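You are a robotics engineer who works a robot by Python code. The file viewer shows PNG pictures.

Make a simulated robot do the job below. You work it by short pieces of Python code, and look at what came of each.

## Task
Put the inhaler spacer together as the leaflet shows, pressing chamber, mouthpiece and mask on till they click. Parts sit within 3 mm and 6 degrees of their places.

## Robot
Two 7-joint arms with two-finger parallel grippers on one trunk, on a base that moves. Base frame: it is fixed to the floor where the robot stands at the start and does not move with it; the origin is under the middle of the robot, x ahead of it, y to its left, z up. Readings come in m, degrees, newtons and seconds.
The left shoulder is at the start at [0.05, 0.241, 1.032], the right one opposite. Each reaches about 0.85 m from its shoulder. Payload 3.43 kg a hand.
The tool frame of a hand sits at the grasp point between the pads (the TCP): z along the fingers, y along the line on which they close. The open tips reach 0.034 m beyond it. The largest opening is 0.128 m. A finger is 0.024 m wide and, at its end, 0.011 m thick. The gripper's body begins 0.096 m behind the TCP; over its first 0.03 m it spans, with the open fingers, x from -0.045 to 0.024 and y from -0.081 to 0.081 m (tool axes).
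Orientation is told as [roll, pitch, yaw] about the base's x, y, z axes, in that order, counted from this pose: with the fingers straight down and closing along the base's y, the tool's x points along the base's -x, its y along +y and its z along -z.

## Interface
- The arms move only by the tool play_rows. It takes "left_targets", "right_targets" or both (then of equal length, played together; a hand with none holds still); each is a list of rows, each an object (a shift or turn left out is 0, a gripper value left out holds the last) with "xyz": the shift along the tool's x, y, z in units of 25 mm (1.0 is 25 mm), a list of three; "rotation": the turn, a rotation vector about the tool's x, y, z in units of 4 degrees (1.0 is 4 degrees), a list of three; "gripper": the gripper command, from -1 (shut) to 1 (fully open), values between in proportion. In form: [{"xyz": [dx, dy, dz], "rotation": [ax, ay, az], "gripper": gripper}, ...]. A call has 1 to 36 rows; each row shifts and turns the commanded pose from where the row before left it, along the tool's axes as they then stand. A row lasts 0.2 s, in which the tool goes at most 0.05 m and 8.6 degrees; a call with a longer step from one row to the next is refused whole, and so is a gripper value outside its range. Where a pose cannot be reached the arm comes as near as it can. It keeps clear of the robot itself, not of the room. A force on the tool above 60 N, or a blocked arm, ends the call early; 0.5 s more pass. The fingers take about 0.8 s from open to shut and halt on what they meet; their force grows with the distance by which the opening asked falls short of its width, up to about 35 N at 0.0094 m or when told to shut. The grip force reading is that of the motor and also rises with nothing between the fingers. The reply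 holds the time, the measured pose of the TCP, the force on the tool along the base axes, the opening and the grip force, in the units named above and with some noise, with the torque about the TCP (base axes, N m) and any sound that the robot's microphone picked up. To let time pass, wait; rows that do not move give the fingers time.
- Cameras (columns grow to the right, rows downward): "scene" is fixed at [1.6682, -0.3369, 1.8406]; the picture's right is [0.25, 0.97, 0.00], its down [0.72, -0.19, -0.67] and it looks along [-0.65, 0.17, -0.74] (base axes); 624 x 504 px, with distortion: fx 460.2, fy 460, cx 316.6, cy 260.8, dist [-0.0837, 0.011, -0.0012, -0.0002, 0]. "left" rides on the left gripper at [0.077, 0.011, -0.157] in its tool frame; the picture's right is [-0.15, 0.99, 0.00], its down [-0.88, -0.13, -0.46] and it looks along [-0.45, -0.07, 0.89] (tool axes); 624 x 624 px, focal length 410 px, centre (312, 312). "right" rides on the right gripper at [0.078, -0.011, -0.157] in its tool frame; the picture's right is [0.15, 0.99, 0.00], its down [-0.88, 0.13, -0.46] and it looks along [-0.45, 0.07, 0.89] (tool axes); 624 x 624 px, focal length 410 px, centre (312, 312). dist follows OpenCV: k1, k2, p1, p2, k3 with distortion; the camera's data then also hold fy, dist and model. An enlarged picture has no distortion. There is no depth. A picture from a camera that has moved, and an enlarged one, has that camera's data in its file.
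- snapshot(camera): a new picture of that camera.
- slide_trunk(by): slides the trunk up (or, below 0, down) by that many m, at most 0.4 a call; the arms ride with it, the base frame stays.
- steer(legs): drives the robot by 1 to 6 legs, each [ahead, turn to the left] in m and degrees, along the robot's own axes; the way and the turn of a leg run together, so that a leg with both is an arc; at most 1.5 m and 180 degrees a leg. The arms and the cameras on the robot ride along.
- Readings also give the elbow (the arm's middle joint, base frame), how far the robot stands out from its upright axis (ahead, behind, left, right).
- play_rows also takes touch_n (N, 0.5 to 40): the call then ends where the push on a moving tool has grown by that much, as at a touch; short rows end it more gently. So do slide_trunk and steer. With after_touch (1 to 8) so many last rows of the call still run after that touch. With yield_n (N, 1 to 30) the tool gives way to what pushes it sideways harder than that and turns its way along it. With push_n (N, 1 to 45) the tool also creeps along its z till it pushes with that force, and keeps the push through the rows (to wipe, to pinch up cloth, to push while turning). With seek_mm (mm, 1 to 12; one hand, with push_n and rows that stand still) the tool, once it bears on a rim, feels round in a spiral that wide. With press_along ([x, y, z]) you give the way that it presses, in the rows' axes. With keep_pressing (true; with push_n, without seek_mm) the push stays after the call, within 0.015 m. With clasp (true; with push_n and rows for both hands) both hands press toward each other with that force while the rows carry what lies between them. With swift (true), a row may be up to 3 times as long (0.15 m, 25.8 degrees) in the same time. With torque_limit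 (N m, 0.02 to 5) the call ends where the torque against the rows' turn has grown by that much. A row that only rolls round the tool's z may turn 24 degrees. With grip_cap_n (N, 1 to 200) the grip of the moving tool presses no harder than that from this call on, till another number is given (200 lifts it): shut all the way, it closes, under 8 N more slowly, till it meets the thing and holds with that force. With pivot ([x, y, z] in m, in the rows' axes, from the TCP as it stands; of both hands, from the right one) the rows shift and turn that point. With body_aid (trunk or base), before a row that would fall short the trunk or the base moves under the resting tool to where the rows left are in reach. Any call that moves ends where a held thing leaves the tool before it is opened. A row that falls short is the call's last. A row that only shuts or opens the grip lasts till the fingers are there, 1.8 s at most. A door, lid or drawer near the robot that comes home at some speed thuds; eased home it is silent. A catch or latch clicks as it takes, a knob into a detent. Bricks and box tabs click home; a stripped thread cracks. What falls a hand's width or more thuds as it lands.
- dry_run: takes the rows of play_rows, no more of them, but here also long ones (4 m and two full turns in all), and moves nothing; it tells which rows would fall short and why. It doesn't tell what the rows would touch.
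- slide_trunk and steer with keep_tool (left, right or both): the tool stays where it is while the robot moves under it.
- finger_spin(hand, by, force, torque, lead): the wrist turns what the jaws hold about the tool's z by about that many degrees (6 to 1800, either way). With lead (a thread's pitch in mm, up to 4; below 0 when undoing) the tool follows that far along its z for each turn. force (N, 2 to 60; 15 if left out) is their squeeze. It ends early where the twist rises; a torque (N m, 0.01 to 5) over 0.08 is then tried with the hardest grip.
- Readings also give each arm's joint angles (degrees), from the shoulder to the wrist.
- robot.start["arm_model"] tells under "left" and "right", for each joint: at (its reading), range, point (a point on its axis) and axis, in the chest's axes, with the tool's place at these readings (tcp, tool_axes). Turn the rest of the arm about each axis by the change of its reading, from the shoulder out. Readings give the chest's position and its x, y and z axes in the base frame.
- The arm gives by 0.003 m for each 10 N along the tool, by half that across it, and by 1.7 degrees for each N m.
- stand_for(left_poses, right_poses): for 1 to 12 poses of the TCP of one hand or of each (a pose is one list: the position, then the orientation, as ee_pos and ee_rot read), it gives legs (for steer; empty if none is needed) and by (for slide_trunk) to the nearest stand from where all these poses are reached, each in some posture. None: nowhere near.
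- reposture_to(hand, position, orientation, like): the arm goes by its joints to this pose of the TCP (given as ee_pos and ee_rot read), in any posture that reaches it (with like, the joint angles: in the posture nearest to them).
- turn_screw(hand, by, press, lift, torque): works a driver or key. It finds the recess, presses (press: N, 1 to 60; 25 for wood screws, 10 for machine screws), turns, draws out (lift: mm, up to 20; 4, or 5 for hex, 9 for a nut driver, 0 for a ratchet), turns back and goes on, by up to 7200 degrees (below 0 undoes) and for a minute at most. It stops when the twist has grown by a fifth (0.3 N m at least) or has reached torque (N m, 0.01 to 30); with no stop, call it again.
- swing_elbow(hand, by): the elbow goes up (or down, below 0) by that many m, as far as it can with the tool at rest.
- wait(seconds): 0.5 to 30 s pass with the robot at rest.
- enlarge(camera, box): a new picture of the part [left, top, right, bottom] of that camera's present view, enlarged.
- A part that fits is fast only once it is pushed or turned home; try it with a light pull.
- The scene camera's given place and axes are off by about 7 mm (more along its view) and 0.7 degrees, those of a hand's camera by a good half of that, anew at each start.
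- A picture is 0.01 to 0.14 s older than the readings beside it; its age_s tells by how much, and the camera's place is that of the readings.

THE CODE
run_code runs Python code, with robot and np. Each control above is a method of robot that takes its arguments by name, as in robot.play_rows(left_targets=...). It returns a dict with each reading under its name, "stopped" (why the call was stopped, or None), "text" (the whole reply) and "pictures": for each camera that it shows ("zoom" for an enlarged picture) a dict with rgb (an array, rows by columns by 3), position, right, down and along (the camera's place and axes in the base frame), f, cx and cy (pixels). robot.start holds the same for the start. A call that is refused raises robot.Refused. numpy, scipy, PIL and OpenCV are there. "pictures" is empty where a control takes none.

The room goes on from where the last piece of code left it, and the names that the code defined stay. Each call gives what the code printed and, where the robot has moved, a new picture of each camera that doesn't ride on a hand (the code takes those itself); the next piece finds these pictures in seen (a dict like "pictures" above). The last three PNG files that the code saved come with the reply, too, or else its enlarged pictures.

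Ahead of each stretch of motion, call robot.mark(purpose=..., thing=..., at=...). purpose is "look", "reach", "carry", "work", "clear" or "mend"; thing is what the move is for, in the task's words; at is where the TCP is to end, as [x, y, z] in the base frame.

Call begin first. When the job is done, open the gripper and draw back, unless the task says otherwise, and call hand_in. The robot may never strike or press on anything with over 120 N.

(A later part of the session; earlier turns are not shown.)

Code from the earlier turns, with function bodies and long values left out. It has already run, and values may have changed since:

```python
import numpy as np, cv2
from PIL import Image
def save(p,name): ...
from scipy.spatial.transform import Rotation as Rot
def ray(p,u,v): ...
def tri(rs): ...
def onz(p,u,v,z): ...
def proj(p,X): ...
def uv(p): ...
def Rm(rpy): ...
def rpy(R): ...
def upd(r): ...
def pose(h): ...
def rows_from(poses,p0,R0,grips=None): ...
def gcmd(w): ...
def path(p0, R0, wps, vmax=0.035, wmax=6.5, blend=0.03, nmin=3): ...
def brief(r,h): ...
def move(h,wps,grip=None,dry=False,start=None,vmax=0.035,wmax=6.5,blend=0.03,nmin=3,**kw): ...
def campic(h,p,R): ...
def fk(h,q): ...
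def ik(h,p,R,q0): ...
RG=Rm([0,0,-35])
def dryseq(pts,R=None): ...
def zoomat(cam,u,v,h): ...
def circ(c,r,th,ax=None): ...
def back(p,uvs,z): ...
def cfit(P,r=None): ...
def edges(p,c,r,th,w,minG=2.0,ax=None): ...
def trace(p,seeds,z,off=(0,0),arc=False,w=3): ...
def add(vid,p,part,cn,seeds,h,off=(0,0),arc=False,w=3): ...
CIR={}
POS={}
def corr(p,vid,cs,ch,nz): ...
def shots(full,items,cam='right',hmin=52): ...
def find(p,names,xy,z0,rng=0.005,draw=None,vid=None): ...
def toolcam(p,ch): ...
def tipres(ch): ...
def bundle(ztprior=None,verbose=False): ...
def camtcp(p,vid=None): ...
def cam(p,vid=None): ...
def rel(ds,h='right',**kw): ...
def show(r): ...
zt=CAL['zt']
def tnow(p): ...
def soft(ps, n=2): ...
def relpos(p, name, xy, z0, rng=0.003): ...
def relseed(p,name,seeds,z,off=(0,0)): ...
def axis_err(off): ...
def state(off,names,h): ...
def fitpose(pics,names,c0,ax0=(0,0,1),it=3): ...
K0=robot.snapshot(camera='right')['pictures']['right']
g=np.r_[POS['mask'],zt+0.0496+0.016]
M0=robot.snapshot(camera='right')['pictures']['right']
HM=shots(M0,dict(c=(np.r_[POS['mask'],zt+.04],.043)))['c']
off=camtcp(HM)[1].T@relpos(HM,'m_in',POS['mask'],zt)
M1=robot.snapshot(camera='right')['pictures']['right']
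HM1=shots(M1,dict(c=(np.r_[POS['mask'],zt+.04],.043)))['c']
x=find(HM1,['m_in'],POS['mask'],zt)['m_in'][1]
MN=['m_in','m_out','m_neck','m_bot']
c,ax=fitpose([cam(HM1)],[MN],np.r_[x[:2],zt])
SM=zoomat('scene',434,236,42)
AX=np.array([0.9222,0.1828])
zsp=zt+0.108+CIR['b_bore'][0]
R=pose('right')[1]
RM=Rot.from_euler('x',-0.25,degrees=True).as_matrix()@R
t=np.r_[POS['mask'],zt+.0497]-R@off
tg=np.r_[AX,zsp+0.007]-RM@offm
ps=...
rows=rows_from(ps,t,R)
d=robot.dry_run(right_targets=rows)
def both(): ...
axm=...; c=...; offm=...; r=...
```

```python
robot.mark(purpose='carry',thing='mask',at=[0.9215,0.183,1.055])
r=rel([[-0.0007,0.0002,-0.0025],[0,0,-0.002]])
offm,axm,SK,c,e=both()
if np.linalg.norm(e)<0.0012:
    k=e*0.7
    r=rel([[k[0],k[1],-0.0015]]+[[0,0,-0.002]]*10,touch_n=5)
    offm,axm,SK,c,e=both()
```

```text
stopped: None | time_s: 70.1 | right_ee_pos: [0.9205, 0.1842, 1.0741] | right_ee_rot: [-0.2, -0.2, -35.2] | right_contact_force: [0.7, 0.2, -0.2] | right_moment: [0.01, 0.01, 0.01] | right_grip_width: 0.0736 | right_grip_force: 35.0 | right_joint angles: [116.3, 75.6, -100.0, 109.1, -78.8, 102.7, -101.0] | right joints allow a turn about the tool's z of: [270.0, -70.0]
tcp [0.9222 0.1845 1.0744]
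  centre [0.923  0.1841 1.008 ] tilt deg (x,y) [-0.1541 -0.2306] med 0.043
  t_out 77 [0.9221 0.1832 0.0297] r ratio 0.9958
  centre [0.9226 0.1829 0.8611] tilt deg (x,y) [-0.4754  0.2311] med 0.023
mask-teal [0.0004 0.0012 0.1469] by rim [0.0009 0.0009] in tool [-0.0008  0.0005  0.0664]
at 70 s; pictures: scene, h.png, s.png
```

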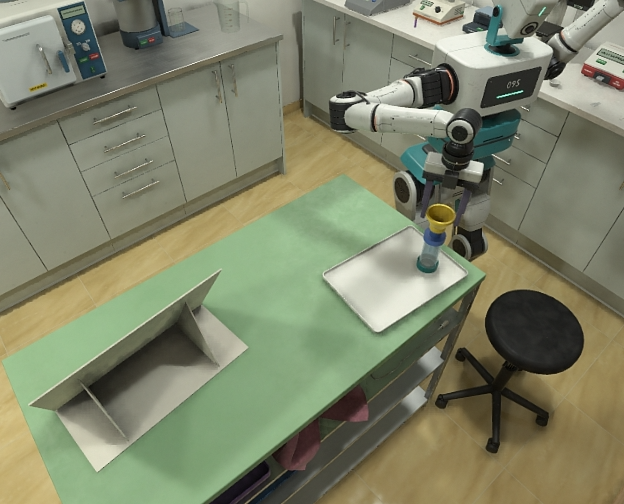

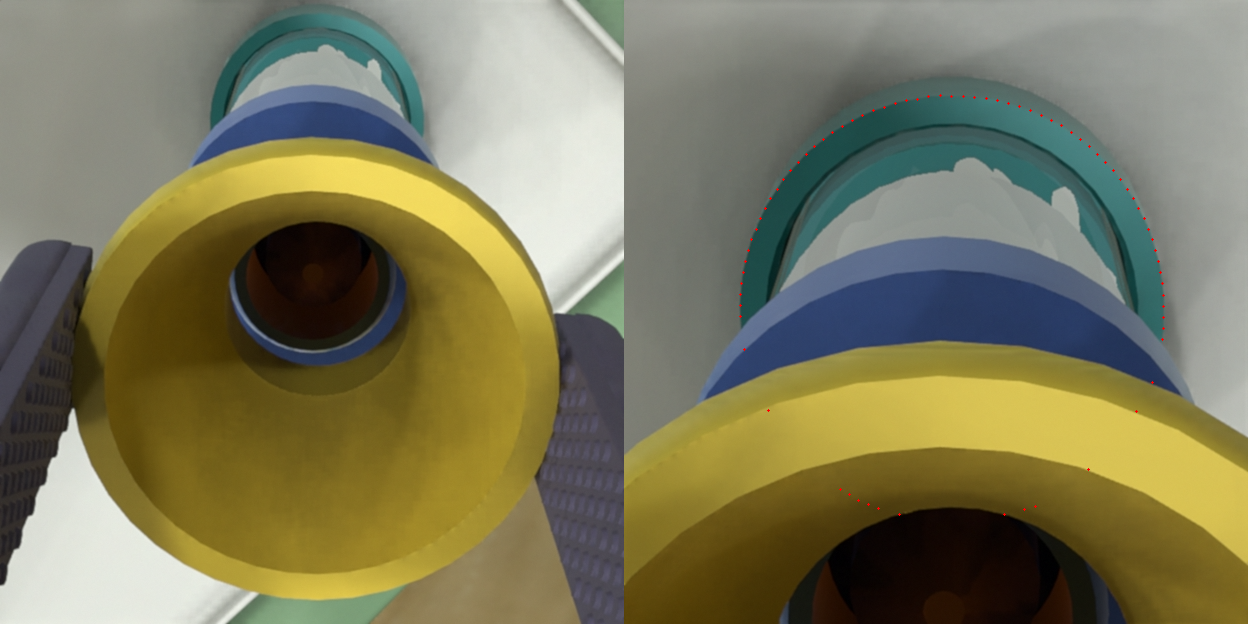

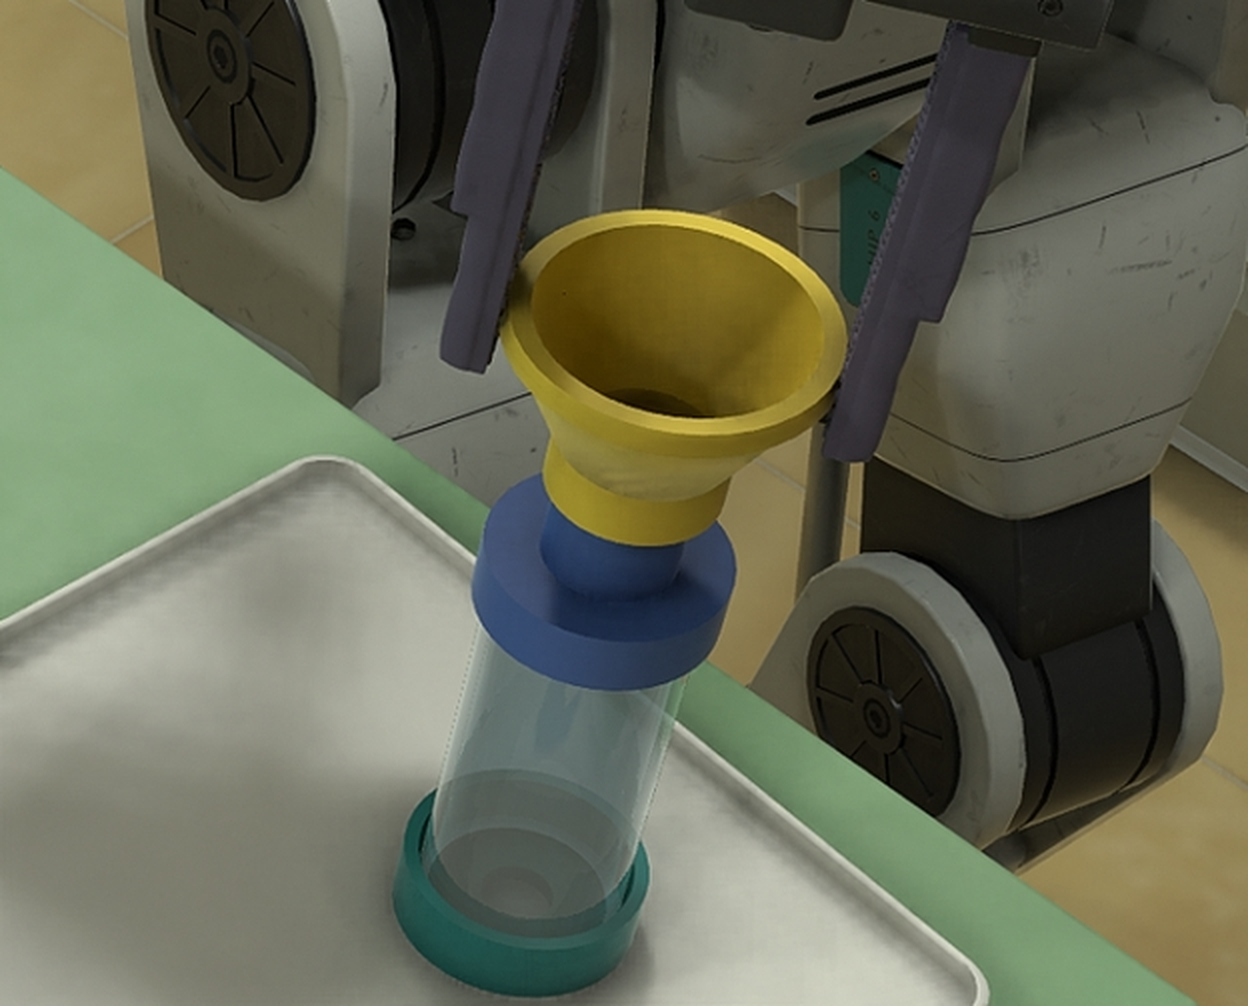

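```python
r=rel([[-0.0004,-0.0009,-0.001]]+[[0,0,-0.002]]*11,touch_n=5)
offm,axm,SK,c,e=both()
```

```text
stopped: None | time_s: 72.9 | right_ee_pos: [0.9197, 0.184, 1.0526] | right_ee_rot: [-0.2, -0.2, -35.2] | right_contact_force: [0.1, 1.8, 2.0] | right_moment: [0.03, 0.02, -0.04] | right_grip_width: 0.0736 | right_grip_force: 34.6 | right_joint angles: [113.8, 77.0, -100.9, 110.5, -80.8, 99.8, -101.4] | right joints allow a turn about the tool's z of: [270.0, -70.0] | heard: snap
tcp [0.9206 0.1823 1.0545]
  centre [0.9215 0.182  0.9881] tilt deg (x,y) [-0.232  -0.3051] med 0.037
  t_out 71 [0.9223 0.1825 0.03  ] r ratio 1.0045
  centre [0.9222 0.1827 0.8641] tilt deg (x,y) [-0.7437 -0.049 ] med 0.026
mask-teal [-0.0007 -0.0007  0.124 ] by rim [-0.0008 -0.0006] in tool [-0.0008  0.0005  0.0664]
at 73 s; pictures: scene, h.png, s.png
```

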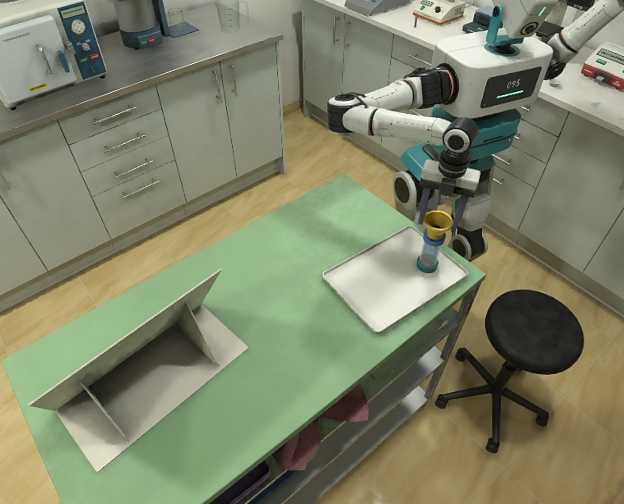

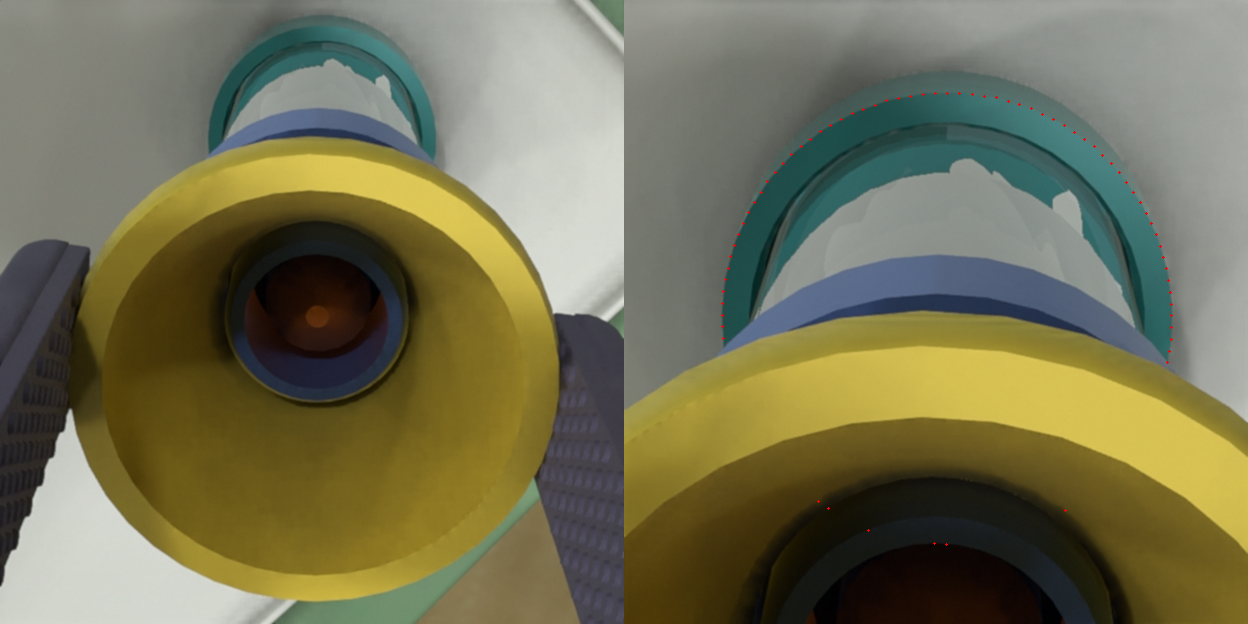

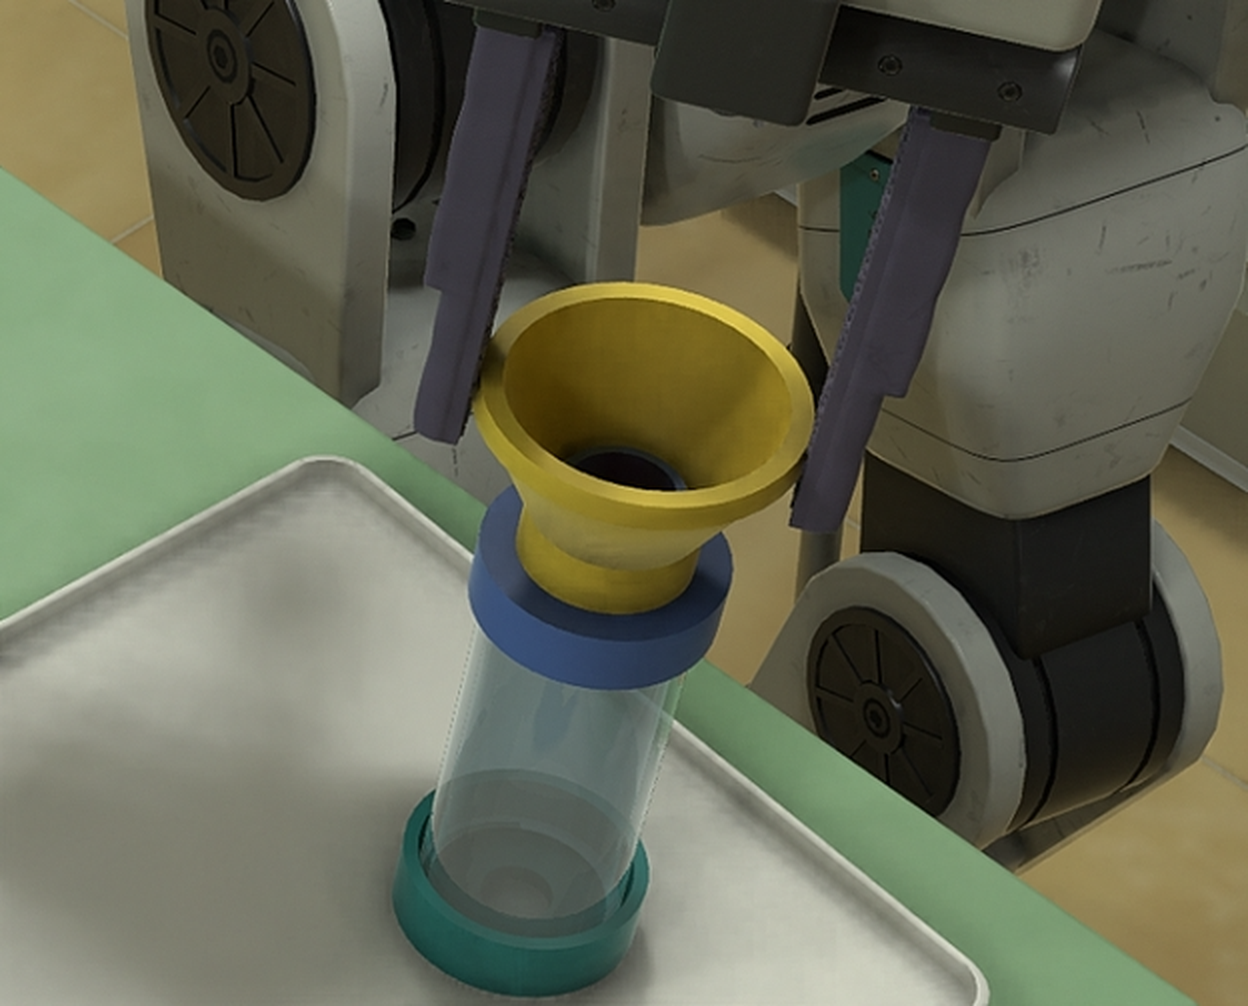

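```python
robot.mark(purpose='work',thing='mask',at=[0.921,0.183,1.059])
r=rel([[0.0003,0.0004,0.002],[0,0,0.003],[0,0,0.002]])
offm,axm,SK,c,e=both()
```

```text
stopped: None | time_s: 73.8 | right_ee_pos: [0.9198, 0.1837, 1.0572] | right_ee_rot: [-0.2, -0.2, -35.2] | right_contact_force: [-0.7, -0.1, -1.1] | right_moment: [-0.01, 0.05, 0.03] | right_grip_width: 0.0736 | right_grip_force: 35.2 | right_joint angles: [114.0, 76.4, -100.4, 110.1, -80.4, 100.4, -101.2] | right joints allow a turn about the tool's z of: [270.0, -70.0]
tcp [0.9207 0.1834 1.0583]
  centre [0.9215 0.1831 0.9919] tilt deg (x,y) [-0.1162 -0.2818] med 0.037
  t_out 69 [0.9228 0.183  0.0304] r ratio 1.0163
  centre [0.9218 0.1836 0.868 ] tilt deg (x,y) [-0.6023 -0.0676] med 0.026
mask-teal [-0.0003 -0.0005  0.1239] by rim [-0.0013  0.0001] in tool [-0.0008  0.0005  0.0664]
at 74 s; pictures: scene, h.png, s.png
```

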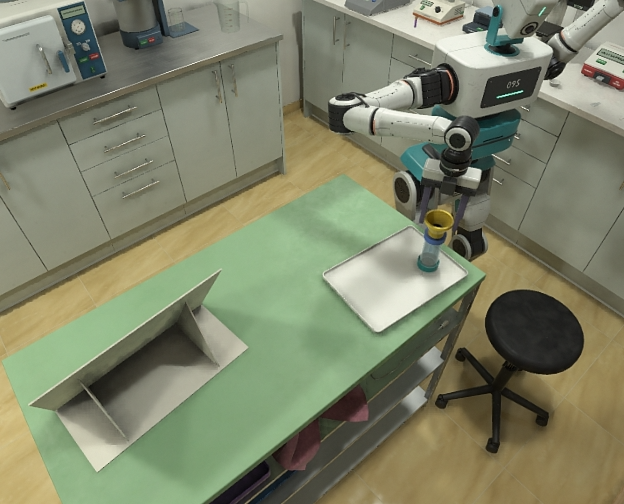

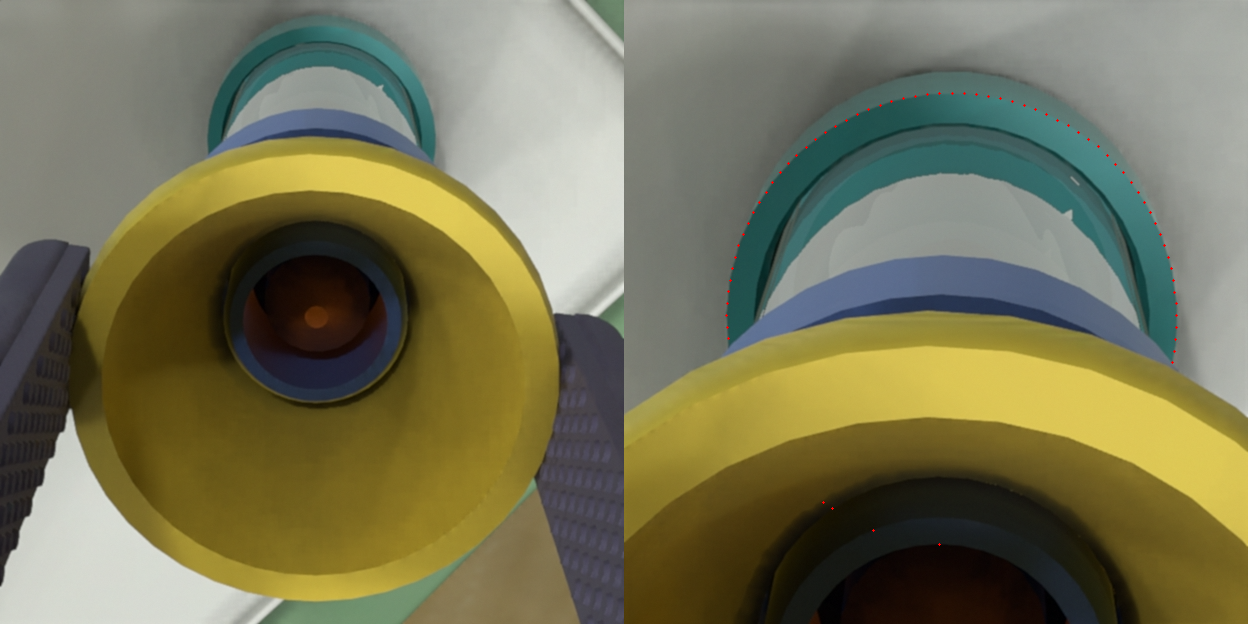

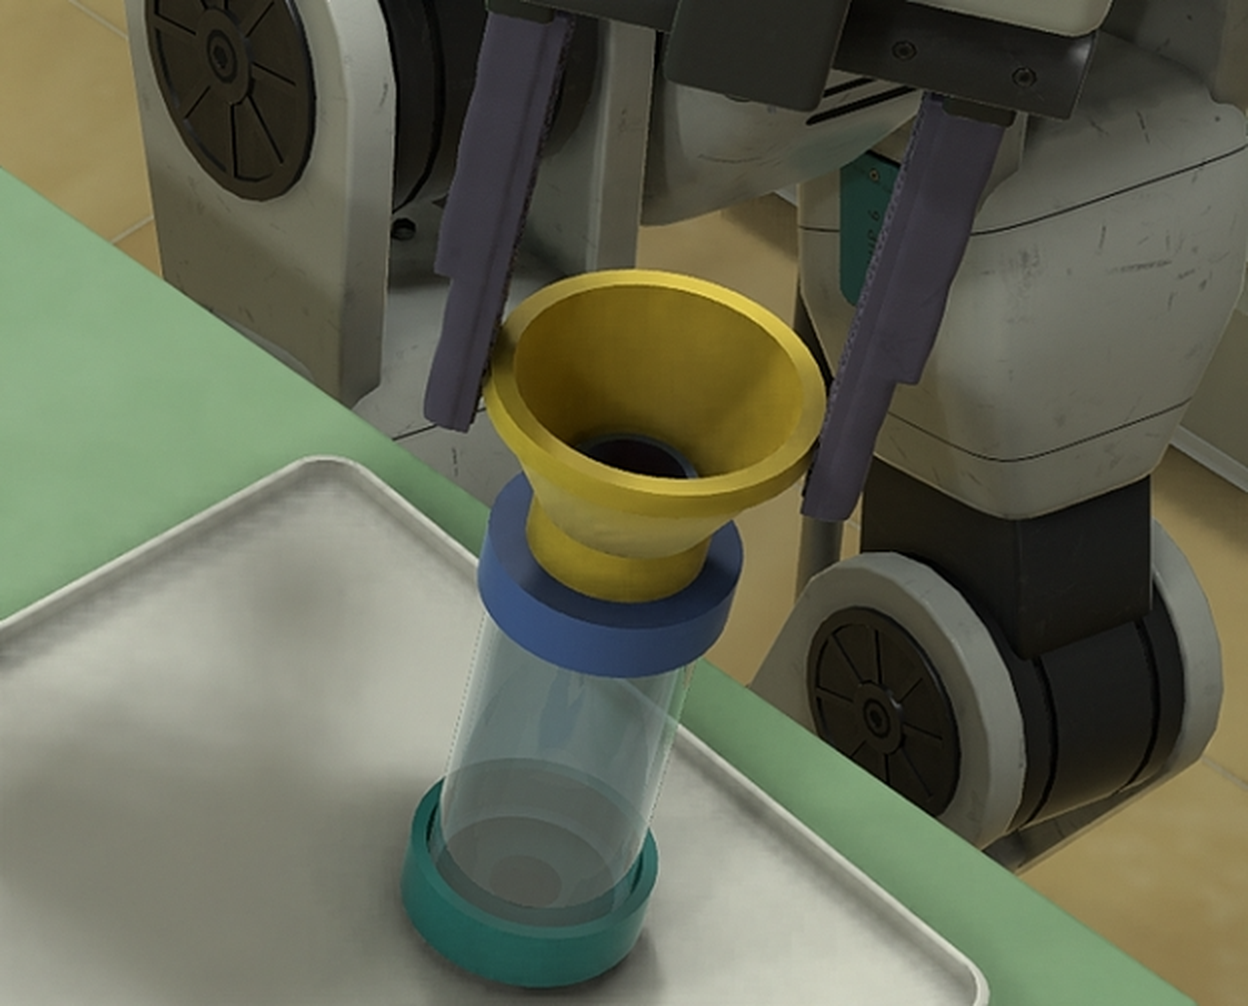

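```python
robot.mark(purpose='carry',thing='inhaler spacer',at=[0.9205,0.1835,1.053])
r=rel([[0,0,-0.0025],[0,0,-0.002],[0,0,-0.001]])
t,R=pose('right'); end=t+[0.03,-0.02,0.14]; Re=Rm([0,-12,-35])
robot.mark(purpose='clear',thing='inhaler spacer',at=list(end))
r=upd(robot.play_rows(right_targets=[{'gripper':gcmd(0.10)}])); show(r)
ps=path(t,R,[(t+[0,0,0.06],R),(end,Re)],vmax=0.028); rows=rows_from(ps,t,R,[1.0]*len(ps))
d=robot.dry_run(right_targets=rows); print(d['text'])
if 'every row is in reach' in d['text']:
    r=upd(robot.play_rows(right_targets=rows)); show(r)
S=zoomat('scene',436,236,44); Image.fromarray(S['rgb']).resize((1248,1006),Image.LANCZOS).save('s.png')
find(S,['m_in','m_out'],AX,zt+.1237); find(S,['b_out'],AX,zt+.108,rng=.003); find(S,['t_out','t_bot'],AX,zt,rng=.003)
save(robot.snapshot(camera='right')['pictures']['right'],'r.png')
```

```text
stopped: None | time_s: 74.7 | right_ee_pos: [0.9211, 0.1824, 1.0532] | right_ee_rot: [-0.2, -0.2, -35.2] | right_contact_force: [-0.2, 0.0, 0.7] | right_moment: [0.0, 0.0, 0.0] | right_grip_width: 0.0736 | right_grip_force: 35.2 | right_joint angles: [113.5, 76.7, -100.6, 110.3, -80.9, 99.8, -101.4] | right joints allow a turn about the tool's z of: [270.0, -70.0]
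stopped: None | time_s: 75.4 | right_ee_pos: [0.9216, 0.1821, 1.0533] | right_ee_rot: [-0.2, -0.2, -35.2] | right_contact_force: [0.4, -0.1, -1.1] | right_mean force: [-0.22, 0.0, -0.1] | right_moment: [0.0, -0.02, 0.02] | right_grip_width: 0.0992 | right_grip_force: 0.1 | right_joint angles: [113.4, 76.7, -100.6, 110.1, -80.9, 99.8, -101.5] | right joints allow a turn about the tool's z of: [270.0, -70.0]
every row is in reach
stopped: None | time_s: 77.5 | right_ee_pos: [0.9497, 0.1613, 1.1923] | right_ee_rot: [-0.2, -11.7, -35.1] | right_contact_force: [0.2, -0.3, 0.5] | right_moment: [-0.01, 0.03, -0.01] | right_grip_width: 0.1278 | right_grip_force: 0.1 | right_joint angles: [127.1, 68.4, -94.2, 99.9, -82.8, 114.7, -105.1] | right joints allow a turn about the tool's z of: [270.0, -60.0]
  m_in 120 [0.9225 0.1826 0.0318] r ratio 0.999
  m_out 115 [0.9225 0.1827 0.0369] r ratio 1.001
  b_out 78 [0.9228 0.1824 0.0289] r ratio 1.0
  t_out 108 [0.9229 0.1825 0.0299] r ratio 1.0002
  t_bot 66 [0.9232 0.1823 0.0298] r ratio 0.9914
at 77 s; pictures: scene, s.png, r.png
```

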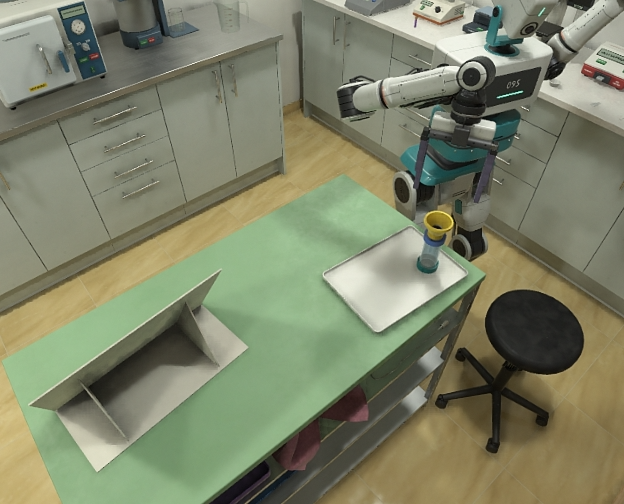

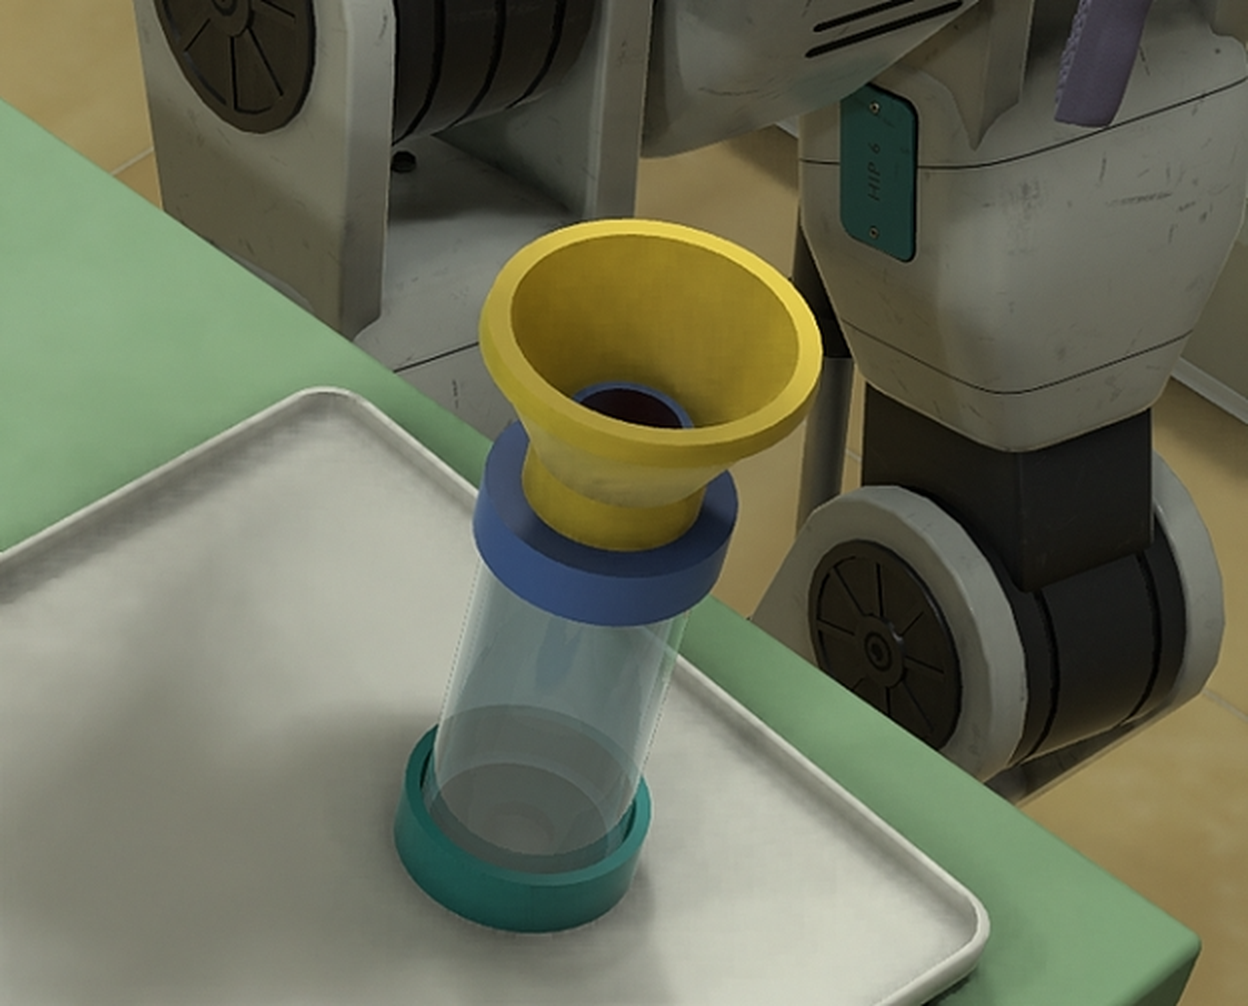

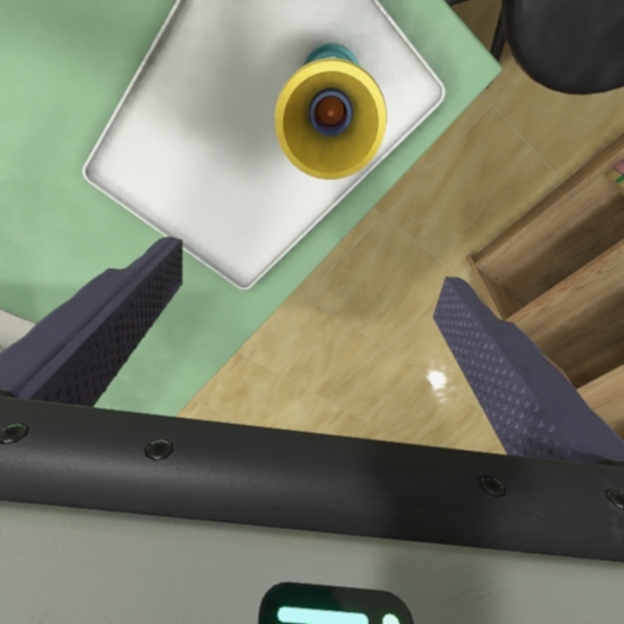

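Request:
hand_in()

```text
Handed in.
```

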